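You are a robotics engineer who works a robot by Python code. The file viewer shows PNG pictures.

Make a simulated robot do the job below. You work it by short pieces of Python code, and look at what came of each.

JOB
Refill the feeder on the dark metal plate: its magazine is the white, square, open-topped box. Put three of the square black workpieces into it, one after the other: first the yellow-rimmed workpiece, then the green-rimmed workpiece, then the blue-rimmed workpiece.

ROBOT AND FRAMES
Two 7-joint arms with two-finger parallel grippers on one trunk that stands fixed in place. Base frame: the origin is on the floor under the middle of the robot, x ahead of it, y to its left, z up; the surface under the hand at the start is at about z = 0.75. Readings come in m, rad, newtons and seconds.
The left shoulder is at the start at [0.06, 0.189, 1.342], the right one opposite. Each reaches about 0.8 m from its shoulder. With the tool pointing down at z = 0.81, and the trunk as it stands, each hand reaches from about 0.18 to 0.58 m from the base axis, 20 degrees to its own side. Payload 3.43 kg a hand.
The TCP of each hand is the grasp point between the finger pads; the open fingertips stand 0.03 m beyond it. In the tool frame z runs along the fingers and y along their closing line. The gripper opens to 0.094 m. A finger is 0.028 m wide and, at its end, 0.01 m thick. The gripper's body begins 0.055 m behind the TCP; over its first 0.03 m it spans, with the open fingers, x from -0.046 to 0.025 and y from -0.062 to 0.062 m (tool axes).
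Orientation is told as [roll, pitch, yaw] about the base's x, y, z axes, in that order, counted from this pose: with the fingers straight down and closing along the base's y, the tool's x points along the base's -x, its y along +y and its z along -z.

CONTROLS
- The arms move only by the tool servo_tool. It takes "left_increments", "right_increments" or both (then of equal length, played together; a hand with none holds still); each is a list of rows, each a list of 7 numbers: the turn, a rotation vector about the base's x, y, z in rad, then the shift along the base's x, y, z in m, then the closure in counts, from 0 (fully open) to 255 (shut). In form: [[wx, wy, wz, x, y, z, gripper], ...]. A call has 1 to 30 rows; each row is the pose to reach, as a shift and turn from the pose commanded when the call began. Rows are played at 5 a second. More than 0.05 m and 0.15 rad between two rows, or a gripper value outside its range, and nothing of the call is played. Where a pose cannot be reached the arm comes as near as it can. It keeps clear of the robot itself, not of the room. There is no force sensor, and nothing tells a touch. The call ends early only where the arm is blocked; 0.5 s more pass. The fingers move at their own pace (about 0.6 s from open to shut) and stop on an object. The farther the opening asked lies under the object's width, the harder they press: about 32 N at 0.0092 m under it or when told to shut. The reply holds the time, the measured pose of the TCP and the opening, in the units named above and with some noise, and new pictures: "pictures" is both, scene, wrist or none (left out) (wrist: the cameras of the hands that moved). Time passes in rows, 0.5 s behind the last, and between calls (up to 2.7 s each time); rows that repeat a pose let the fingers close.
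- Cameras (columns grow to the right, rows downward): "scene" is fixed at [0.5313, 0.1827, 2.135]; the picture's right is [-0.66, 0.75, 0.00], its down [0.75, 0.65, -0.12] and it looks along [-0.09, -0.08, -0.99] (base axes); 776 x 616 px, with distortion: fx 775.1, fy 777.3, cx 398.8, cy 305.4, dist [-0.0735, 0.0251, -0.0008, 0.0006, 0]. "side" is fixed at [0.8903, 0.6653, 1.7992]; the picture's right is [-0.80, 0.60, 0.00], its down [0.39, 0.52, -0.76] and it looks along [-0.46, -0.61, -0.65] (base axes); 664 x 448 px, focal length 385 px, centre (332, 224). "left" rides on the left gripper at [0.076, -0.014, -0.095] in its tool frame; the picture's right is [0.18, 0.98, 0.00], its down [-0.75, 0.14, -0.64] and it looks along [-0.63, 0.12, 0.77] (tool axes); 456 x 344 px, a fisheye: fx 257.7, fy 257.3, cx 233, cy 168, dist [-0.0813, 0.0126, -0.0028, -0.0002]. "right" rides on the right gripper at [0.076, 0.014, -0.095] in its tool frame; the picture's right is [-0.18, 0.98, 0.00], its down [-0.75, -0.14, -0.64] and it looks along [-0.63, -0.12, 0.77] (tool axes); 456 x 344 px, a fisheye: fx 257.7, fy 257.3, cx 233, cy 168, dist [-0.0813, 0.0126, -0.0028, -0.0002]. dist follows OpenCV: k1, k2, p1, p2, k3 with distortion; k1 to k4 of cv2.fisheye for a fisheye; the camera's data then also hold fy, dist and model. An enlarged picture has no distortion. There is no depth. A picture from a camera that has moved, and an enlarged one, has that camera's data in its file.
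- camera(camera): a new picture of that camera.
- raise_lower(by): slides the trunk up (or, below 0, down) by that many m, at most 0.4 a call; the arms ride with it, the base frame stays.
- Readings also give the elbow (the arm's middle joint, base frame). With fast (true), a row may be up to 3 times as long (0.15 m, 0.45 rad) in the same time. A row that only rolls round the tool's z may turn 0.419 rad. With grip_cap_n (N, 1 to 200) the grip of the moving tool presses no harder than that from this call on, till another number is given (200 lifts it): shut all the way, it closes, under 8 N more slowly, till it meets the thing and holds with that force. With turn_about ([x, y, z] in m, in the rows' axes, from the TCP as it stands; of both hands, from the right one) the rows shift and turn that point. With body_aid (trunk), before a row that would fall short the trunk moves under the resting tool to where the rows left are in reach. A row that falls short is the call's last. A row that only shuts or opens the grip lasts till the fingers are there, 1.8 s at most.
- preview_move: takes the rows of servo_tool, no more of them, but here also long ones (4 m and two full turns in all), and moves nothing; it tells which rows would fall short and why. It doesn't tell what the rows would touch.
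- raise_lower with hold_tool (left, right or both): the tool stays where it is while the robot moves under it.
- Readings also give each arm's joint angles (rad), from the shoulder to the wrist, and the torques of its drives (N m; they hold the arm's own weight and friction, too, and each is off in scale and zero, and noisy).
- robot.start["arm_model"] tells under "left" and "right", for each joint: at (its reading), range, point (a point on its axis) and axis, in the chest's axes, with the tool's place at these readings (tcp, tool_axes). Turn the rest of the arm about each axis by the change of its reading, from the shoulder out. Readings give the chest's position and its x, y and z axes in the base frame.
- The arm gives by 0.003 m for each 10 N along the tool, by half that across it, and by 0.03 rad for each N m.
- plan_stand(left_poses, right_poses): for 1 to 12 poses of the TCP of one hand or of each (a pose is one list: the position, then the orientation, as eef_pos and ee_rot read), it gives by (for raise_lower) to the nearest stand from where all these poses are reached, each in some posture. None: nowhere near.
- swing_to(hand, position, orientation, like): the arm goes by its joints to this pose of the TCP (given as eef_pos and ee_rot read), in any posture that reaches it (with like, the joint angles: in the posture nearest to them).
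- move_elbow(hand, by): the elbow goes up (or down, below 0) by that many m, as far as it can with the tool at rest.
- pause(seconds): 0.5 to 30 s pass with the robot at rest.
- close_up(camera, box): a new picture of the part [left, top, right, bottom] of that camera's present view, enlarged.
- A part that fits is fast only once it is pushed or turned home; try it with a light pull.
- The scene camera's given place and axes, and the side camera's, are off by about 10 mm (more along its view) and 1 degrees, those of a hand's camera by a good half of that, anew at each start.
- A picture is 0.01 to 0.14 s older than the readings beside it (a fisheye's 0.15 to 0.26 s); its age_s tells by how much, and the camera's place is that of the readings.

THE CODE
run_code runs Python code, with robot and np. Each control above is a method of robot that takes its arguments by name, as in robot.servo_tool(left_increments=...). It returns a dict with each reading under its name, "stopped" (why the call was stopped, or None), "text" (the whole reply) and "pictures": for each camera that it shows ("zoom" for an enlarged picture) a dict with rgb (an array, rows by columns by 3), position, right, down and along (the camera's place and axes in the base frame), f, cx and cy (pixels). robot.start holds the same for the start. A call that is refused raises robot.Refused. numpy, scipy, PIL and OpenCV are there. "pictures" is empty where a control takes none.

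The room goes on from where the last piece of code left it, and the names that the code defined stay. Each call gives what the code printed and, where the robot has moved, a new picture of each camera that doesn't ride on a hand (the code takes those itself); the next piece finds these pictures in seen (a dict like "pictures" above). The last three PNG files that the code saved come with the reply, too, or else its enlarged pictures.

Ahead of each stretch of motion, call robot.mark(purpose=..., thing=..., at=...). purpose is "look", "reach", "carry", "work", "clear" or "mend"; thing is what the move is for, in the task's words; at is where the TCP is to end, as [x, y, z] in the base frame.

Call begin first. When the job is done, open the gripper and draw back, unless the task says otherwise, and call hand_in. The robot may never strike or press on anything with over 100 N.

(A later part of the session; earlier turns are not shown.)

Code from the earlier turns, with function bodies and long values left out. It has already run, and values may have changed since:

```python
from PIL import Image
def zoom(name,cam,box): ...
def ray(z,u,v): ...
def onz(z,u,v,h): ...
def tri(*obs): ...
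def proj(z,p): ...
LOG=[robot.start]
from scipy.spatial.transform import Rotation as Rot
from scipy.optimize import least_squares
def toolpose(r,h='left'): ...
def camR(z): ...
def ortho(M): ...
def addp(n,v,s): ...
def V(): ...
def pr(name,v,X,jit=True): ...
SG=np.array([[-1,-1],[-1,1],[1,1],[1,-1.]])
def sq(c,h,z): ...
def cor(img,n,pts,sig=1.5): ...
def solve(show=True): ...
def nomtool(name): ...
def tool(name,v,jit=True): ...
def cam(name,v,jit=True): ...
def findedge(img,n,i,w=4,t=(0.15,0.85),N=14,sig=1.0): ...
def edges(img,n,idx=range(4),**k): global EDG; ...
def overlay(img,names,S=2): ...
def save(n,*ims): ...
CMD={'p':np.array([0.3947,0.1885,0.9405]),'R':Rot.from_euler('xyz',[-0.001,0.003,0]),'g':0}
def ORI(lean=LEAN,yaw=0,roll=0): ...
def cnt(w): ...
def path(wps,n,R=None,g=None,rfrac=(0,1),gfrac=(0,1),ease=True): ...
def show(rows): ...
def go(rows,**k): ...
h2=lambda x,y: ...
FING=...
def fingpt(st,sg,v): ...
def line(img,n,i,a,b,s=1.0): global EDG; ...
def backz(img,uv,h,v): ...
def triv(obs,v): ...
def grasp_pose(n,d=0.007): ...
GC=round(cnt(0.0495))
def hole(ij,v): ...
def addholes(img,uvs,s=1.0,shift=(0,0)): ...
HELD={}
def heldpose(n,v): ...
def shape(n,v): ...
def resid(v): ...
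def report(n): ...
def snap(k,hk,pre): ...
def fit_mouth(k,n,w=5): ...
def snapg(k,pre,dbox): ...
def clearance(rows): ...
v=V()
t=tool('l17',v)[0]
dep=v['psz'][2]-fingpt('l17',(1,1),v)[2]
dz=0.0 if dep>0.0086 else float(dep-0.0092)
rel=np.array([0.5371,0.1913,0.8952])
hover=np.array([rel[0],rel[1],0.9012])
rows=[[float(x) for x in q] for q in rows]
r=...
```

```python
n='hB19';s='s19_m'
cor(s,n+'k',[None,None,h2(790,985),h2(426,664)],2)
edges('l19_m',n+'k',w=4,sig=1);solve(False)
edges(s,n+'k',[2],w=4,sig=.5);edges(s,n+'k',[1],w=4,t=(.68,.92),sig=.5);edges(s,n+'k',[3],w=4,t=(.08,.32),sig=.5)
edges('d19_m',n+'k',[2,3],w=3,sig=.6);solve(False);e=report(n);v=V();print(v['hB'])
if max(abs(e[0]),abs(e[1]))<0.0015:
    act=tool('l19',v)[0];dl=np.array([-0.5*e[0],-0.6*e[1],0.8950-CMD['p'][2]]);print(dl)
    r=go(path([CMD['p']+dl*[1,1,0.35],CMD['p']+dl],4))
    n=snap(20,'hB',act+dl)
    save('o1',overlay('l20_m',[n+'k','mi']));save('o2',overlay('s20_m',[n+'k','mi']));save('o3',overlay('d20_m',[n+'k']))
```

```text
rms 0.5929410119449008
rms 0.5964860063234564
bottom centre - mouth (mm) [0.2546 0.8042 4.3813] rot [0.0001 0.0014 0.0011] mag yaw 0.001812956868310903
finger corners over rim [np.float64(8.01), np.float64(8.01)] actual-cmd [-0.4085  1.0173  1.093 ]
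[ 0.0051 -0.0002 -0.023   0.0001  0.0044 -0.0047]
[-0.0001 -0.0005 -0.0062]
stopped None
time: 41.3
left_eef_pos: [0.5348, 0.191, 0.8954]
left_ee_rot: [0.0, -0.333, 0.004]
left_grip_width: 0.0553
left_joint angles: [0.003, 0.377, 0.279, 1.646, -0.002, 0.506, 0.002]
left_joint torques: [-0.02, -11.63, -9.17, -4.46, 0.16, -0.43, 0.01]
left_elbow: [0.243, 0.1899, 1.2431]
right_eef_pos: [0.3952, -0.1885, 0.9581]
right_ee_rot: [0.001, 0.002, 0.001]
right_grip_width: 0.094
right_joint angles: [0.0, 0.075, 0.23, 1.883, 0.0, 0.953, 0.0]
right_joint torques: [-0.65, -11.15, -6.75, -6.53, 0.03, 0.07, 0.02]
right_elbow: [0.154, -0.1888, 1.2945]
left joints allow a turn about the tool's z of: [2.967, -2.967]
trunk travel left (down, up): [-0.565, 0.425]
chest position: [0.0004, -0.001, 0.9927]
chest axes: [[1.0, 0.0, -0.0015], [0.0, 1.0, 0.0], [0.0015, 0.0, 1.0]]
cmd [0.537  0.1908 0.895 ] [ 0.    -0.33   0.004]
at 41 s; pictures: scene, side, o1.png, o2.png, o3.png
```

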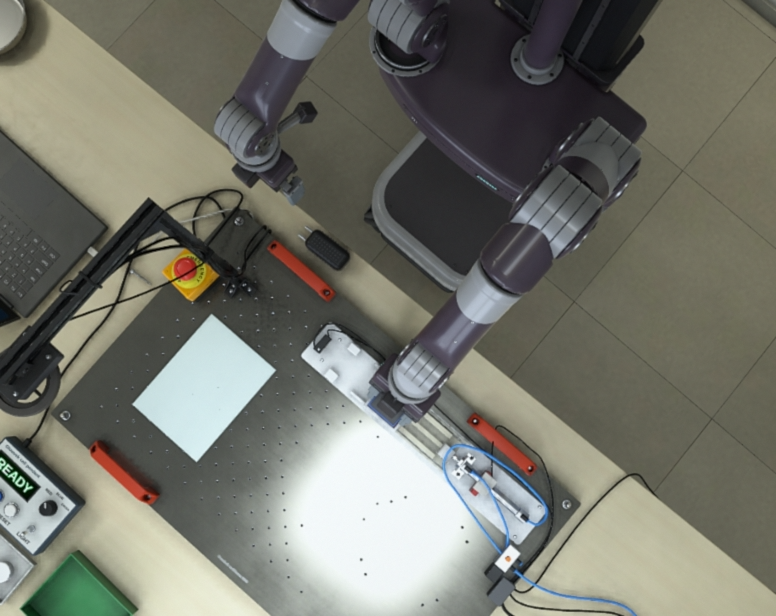

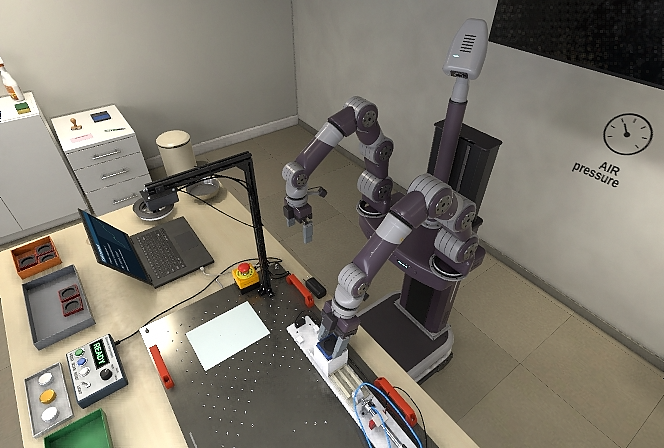

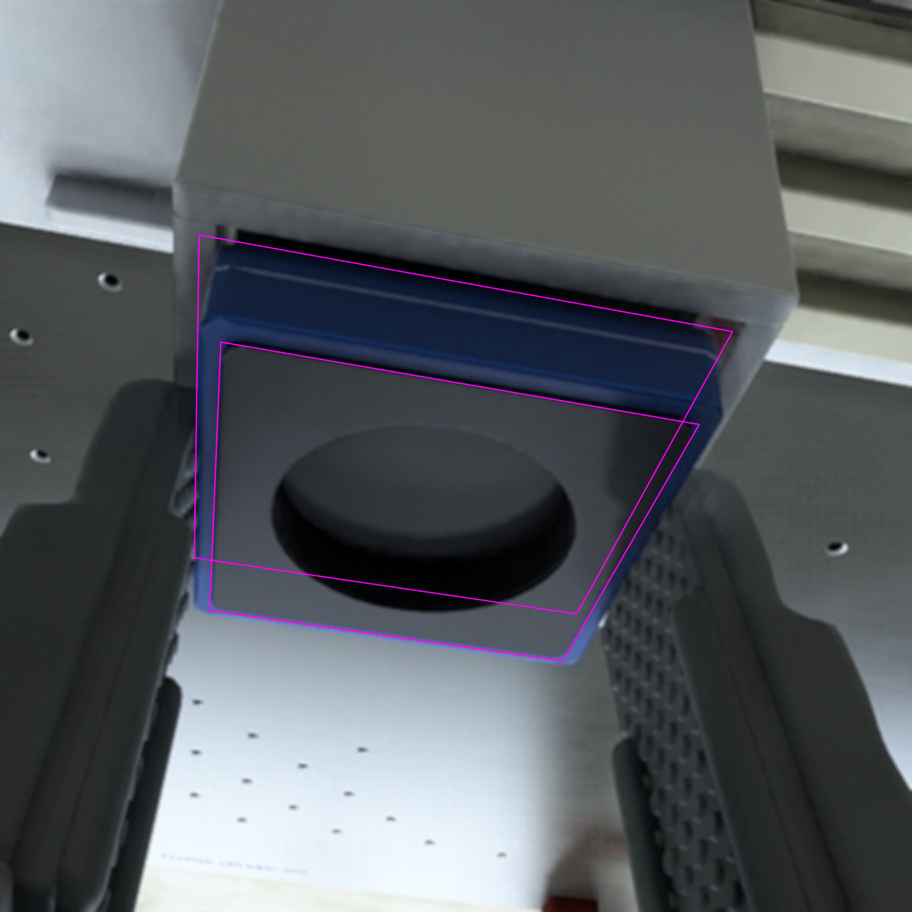

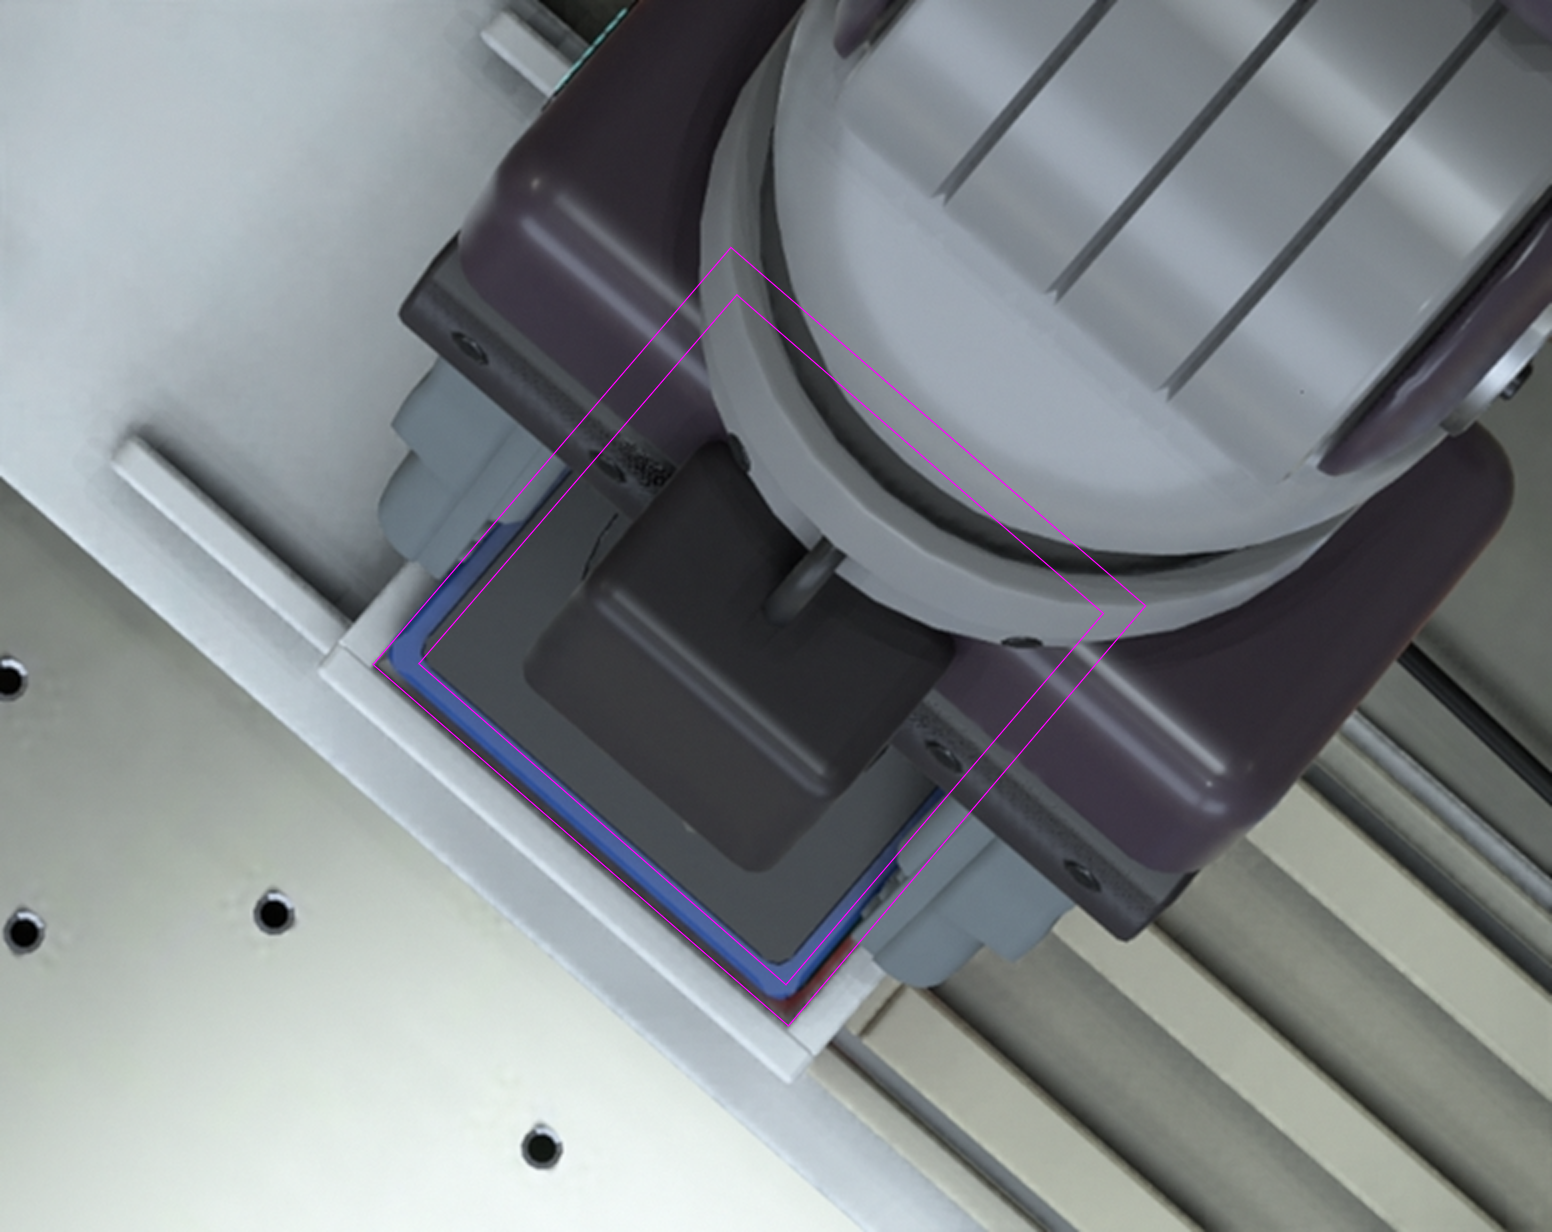

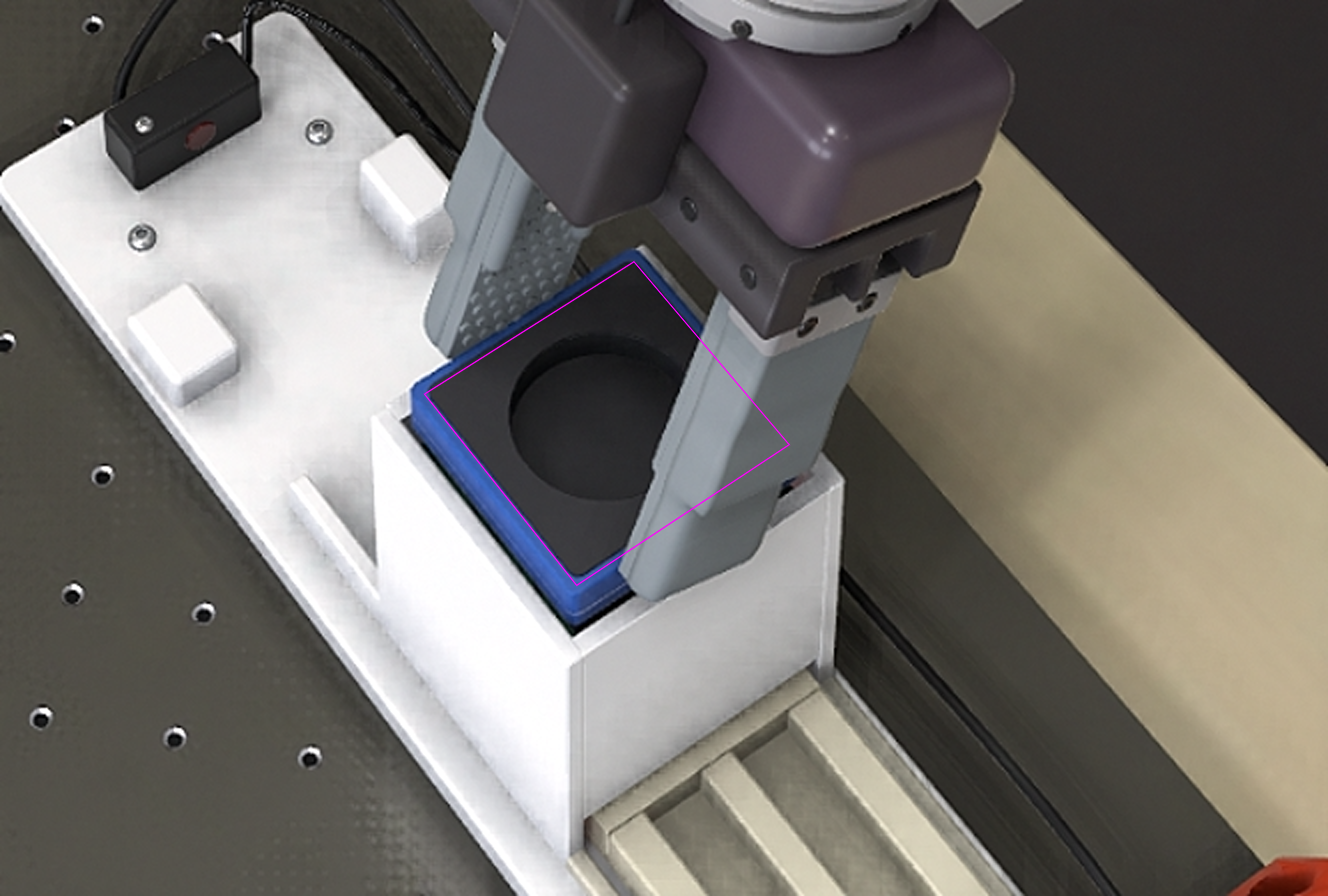

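```python
n='hB20';s='s20_m'
cor(s,n+'k',[None,None,h2(780,969),h2(420,648)],2);solve(False)
edges(s,n+'k',[2],w=4,sig=.5);edges(s,n+'k',[1],w=4,t=(.68,.92),sig=.5);edges(s,n+'k',[3],w=4,t=(.08,.32),sig=.5)
edges('d20_m',n+'k',[2,3],w=3,sig=.6);solve(False);e=report(n)
v=V();print('gaps of the corners (mm)',1000*(v['magsz'][1]-np.abs(shape(n+'b',v)[:,:2]-v['mag'][:2])))
zoom('l20_z','left',[175,85,245,125]);zoom('s20_z','scene',[360,395,410,435])
```

```text
rms 0.5963750436448823
rms 0.6015163395876973
bottom centre - mouth (mm) [-0.2425 -0.9204 -2.107 ] rot [ 0.0002  0.0013 -0.0006] mag yaw 0.0018273082627327352
finger corners over rim [np.float64(1.57), np.float64(1.56)] actual-cmd [-0.9542 -0.1857  0.8118]
gaps of the corners (mm) [[1.0788 0.4365]
 [1.1144 2.2417]
 [1.5638 2.2773]
 [1.5995 0.4009]]
l20_z 1573.9 379.1 632.7 (456, 456, 3)
s20_z 11665.8 596.3 -1341.1 (616, 776, 3)
at 41 s; pictures: l20_z.png, s20_z.png
```

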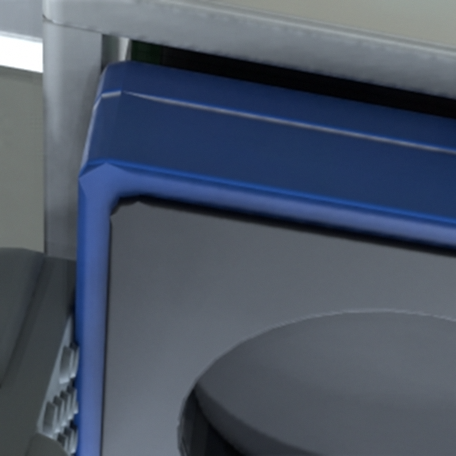

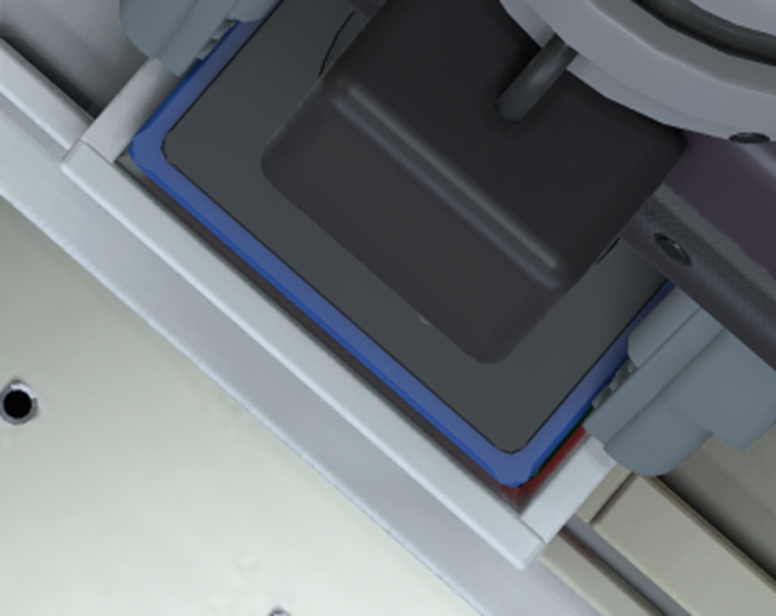

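```python
robot.mark(purpose='clear',thing='blue-rimmed workpiece',at=[float(x) for x in CMD['p']])
r=go([[0,0,0,0,0,0,round(cnt(0.070))]])
zoom('l21_m','left',[150,60,330,200]);zoom('d21_m','side',[295,315,375,380]);zoom('s21_m','scene',[343,362,443,442])
```

```text
stopped None
time: 41.9
left_eef_pos: [0.5363, 0.189, 0.896]
left_ee_rot: [0.0, -0.33, 0.006]
left_grip_width: 0.0701
left_joint angles: [0.002, 0.379, 0.278, 1.644, -0.002, 0.506, 0.003]
left_joint torques: [0.02, -12.94, -9.73, -4.61, 0.04, -0.4, 0.04]
left_elbow: [0.243, 0.1899, 1.2431]
right_eef_pos: [0.3952, -0.1886, 0.958]
right_ee_rot: [0.001, 0.002, 0.001]
right_grip_width: 0.094
right_joint angles: [0.0, 0.075, 0.23, 1.883, 0.0, 0.953, 0.0]
right_joint torques: [-0.83, -11.65, -6.6, -6.19, 0.02, 0.1, 0.02]
right_elbow: [0.154, -0.1888, 1.2945]
left joints allow a turn about the tool's z of: [2.967, -2.967]
trunk travel left (down, up): [-0.565, 0.425]
chest position: [0.0004, -0.0011, 0.9927]
chest axes: [[1.0, 0.0, -0.0015], [0.0, 1.0, 0.0], [0.0015, 0.0, 1.0]]
cmd [0.537  0.1908 0.895 ] [ 0.    -0.33   0.004]
l21_m 568.2 207.8 328.3 (456, 456, 3)
d21_m 2654.0 311.3 -627.2 (448, 664, 3)
s21_m 5957.0 432.8 -434.4 (616, 776, 3)
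at 42 s; pictures: scene, side, l21_m.png, d21_m.png, s21_m.png
```

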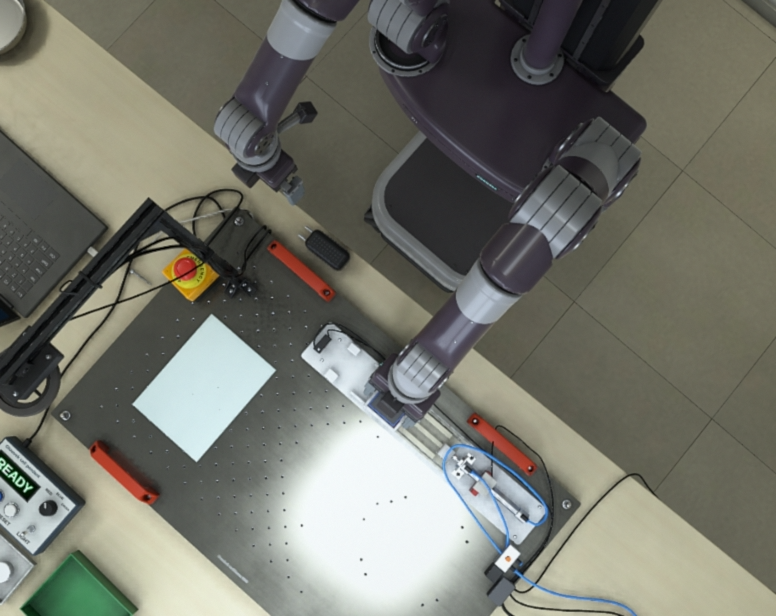

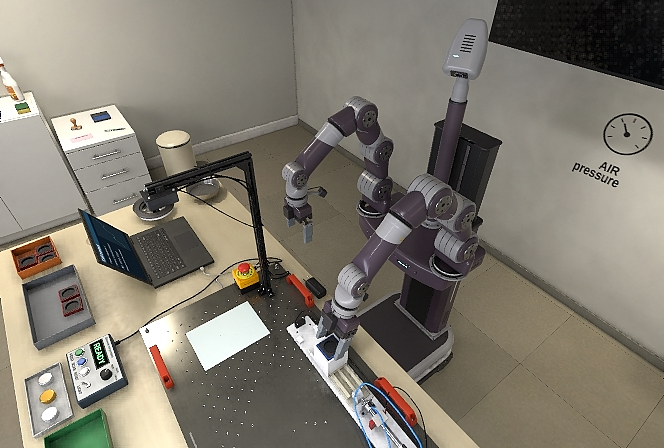

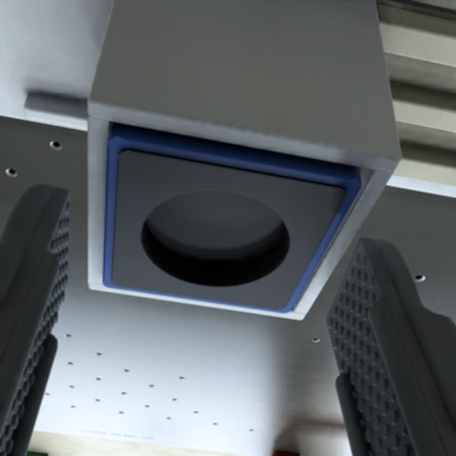

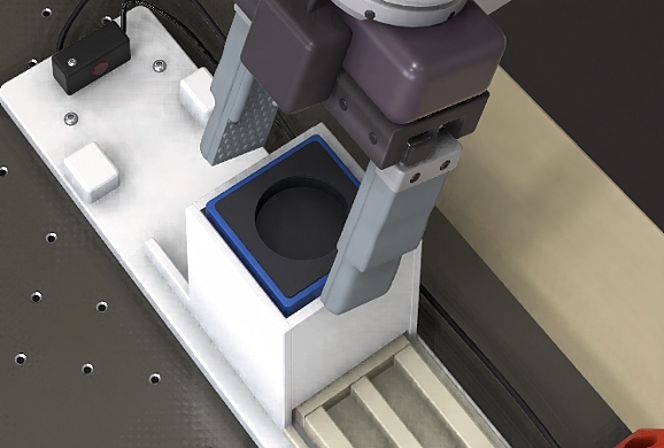

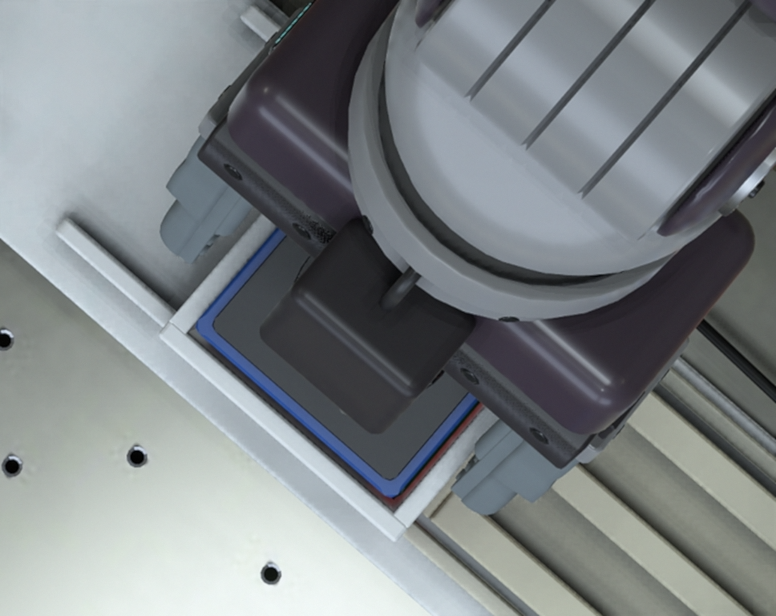

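```python
end=[0.44,0.19,1.0]
robot.mark(purpose='clear',thing='blue-rimmed workpiece',at=end)
rows=path([[0.532,0.1908,0.925],[0.50,0.1905,0.97],end],8,g=0,gfrac=(0,0.6))
show(rows)
if 'every row' in robot.preview_move(left_increments=rows)['text']:
    r=go(rows)
    zoom('d22_m','side',[290,325,372,380]);zoom('s22_m','scene',[343,362,443,442])
    p=robot.camera(camera='right')['pictures']['right']
    Image.fromarray(p['rgb']).resize((912,688),Image.LANCZOS).save('right22.png')
```

```text
[0.5366 0.1908 0.9018] [0. 0. 0.] 60.0
[0.5336 0.1908 0.919 ] [0. 0. 0.] 48.0
[0.5248 0.1907 0.9412] [0. 0. 0.] 31.0
[0.5066 0.1906 0.964 ] [0. 0. 0.] 11.0
[0.4858 0.1904 0.9805] [0. 0. 0.] 0.0
[0.4641 0.1902 0.9921] [0. 0. 0.] 0.0
[0.4469 0.1901 0.9982] [0. 0. 0.] 0.0
[0.44 0.19 1.  ] [0. 0. 0.] 0.0
max step 0.029247799018975194
every row is in reach
stopped None
time: 43.9
left_eef_pos: [0.4395, 0.1911, 1.0015]
left_ee_rot: [0.001, -0.335, 0.004]
left_grip_width: 0.094
left_joint angles: [0.003, -0.028, 0.218, 1.909, 0.0, 0.707, 0.0]
left_joint torques: [0.1, -7.03, -7.91, -5.27, 0.12, -0.37, 0.01]
left_elbow: [0.1184, 0.1903, 1.3006]
right_eef_pos: [0.3952, -0.1885, 0.9581]
right_ee_rot: [0.001, 0.002, 0.001]
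right_grip_width: 0.094
right_joint angles: [0.0, 0.077, 0.23, 1.881, 0.0, 0.955, 0.0]
right_joint torques: [-0.64, -11.87, -6.76, -6.16, 0.04, 0.03, 0.02]
right_elbow: [0.1534, -0.1903, 1.2961]
left joints allow a turn about the tool's z of: [2.967, -2.967]
trunk travel left (down, up): [-0.565, 0.425]
chest position: [-0.0001, -0.0011, 0.9927]
chest axes: [[1.0, 0.0, -0.001], [0.0, 1.0, 0.0], [0.001, 0.0, 1.0]]
cmd [0.44 0.19 1.  ] [ 0.    -0.33   0.004]
d22_m 3118.1 340.1 -816.5 (448, 664, 3)
s22_m 5957.0 432.8 -434.4 (616, 776, 3)
at 44 s; pictures: scene, side, d22_m.png, s22_m.png, right22.png
```

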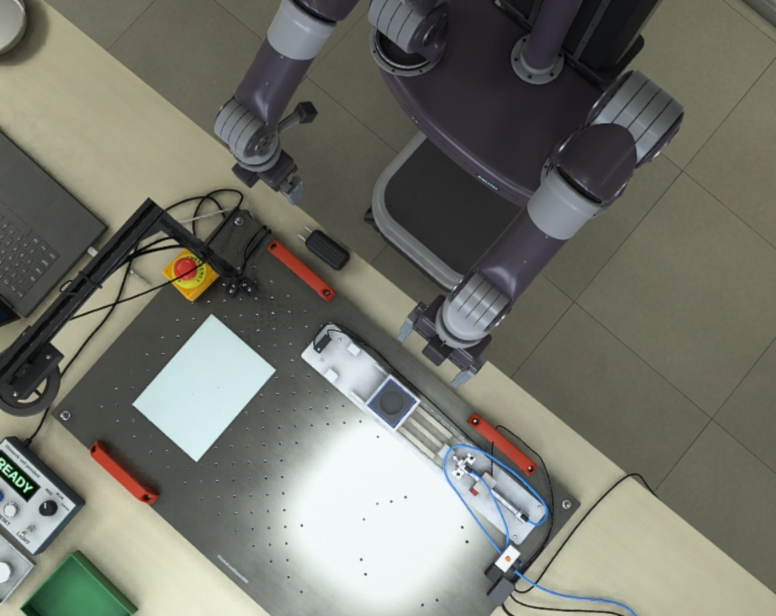

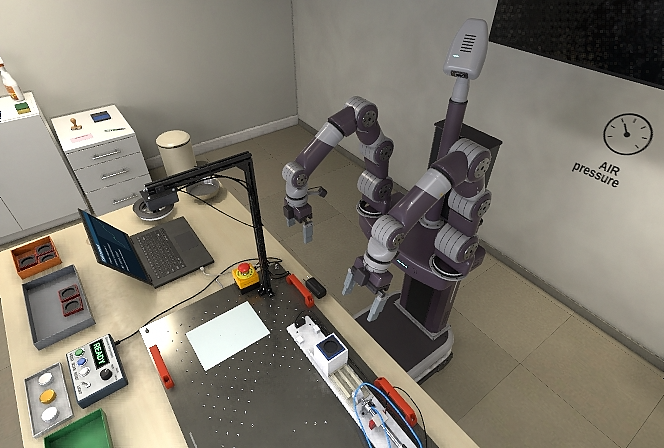

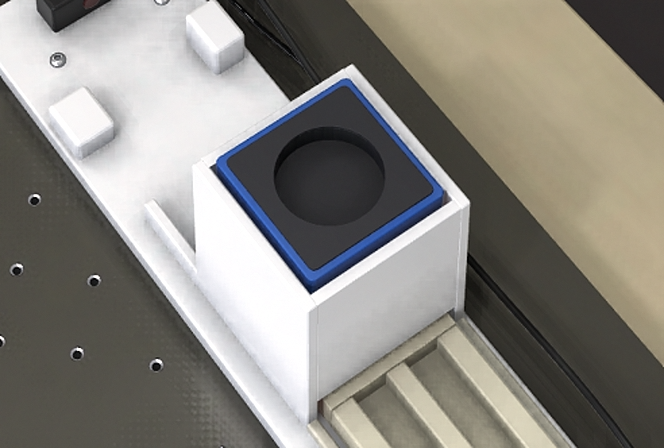

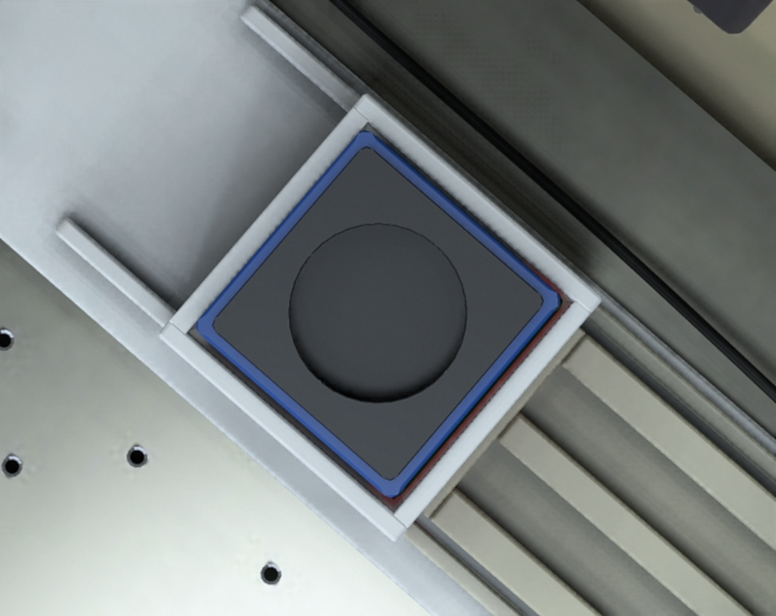

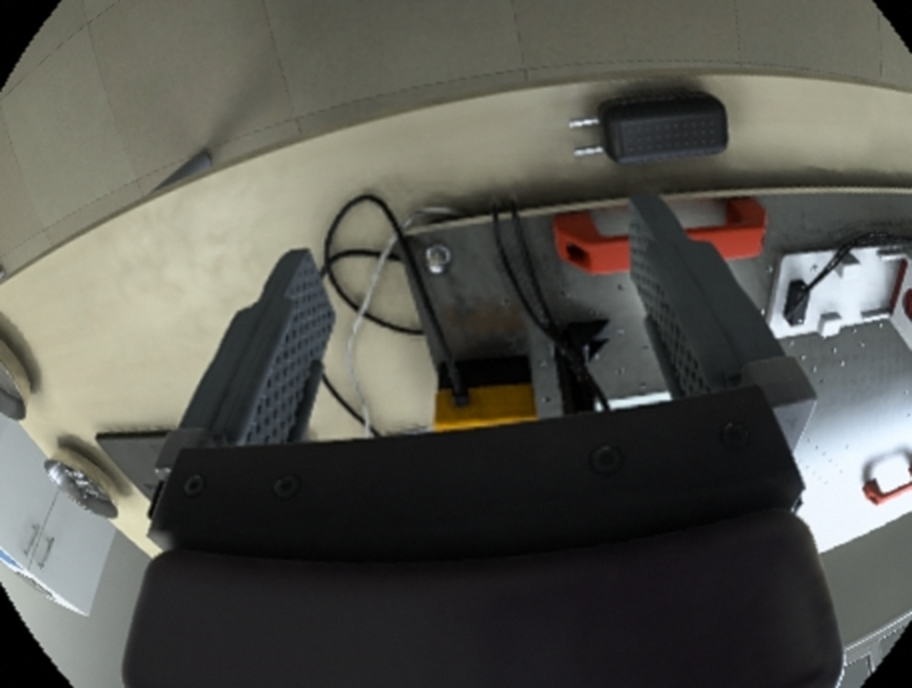

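```python
v=V()
for a,b in (((369,147),(346,84)),((545,300),(437,191)),((389,481),(314,271)),((214,325),(225,160))):
    X,res=triv([('s22_m',a),('d22_m',b)],v);print(X,res,'over rim mm',round(1000*(X[2]-v['mag'][3]),1))
```

```text
[0.5159 0.1662 0.8668] [0.0002 0.0002] over rim mm 4.6
[0.5155 0.2159 0.8648] [0.0004 0.0004] over rim mm 2.6
[0.5658 0.2156 0.8651] [0.0003 0.0003] over rim mm 2.9
[0.5659 0.1658 0.8662] [0.0004 0.0004] over rim mm 4.0
at 44 s; pictures: none, as the robot has not moved
```

```python
v=V()
def sqr(x,h): return x[:3]+np.c_[SG*h,np.zeros(4)]@Rot.from_rotvec(x[3:]).as_matrix().T
X0=np.array([0.5408,0.1909,0.8657,0,0,0])
_sh=shape
def shape(n,v): return sqr(X0,v['psz'][1]) if n=='Tk' else _sh(n,v)
for it in range(2):
    E=[findedge(im,'Tk',i,w=4) for im in('s22_m','d22_m') for i in range(4)];E=[e for e in E if e]
    def f(x):
        o=[]
        for im,n,i,pts,s in E:
            a,b=pr(im,v,sqr(x,v['psz'][1])[[i,(i+1)%4]]);d=(b-a)/np.linalg.norm(b-a);o+=list((pts-a)@[-d[1],d[0]])
        return np.array(o)
    s=least_squares(f,X0,x_scale=1e-3);X0=s.x
print(len(E),X0,np.sqrt(np.diag(np.linalg.inv(s.jac.T@s.jac)))*0.5,s.fun)
zoom('l22','left',[170,110,290,230]);zoom('r22','right',[405,100,456,190])
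```

```text
8 [ 0.541   0.1905  0.8654 -0.0092  0.0038  0.0008] [0.     0.0001 0.0002 0.0064 0.0071 0.0019] [-0.2093 -0.1842 -0.0234 -0.2935 -0.3552 -0.0395 -0.2158 -0.1898  0.0703
 -0.2695 -0.2031 -0.0353 -0.001  -0.1867 -0.1528  0.0548]
l22 930.4 239.6 220.0 (456, 456, 3)
r22 807.3 -673.0 347.1 (456, 456, 3)
at 44 s; pictures: l22.png, r22.png
```

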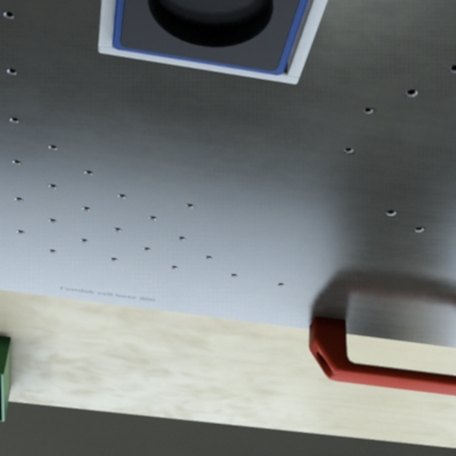

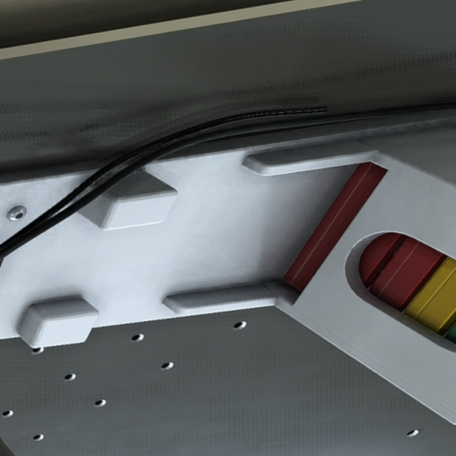

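Request:
hand_in()

```text
Handed in.
```

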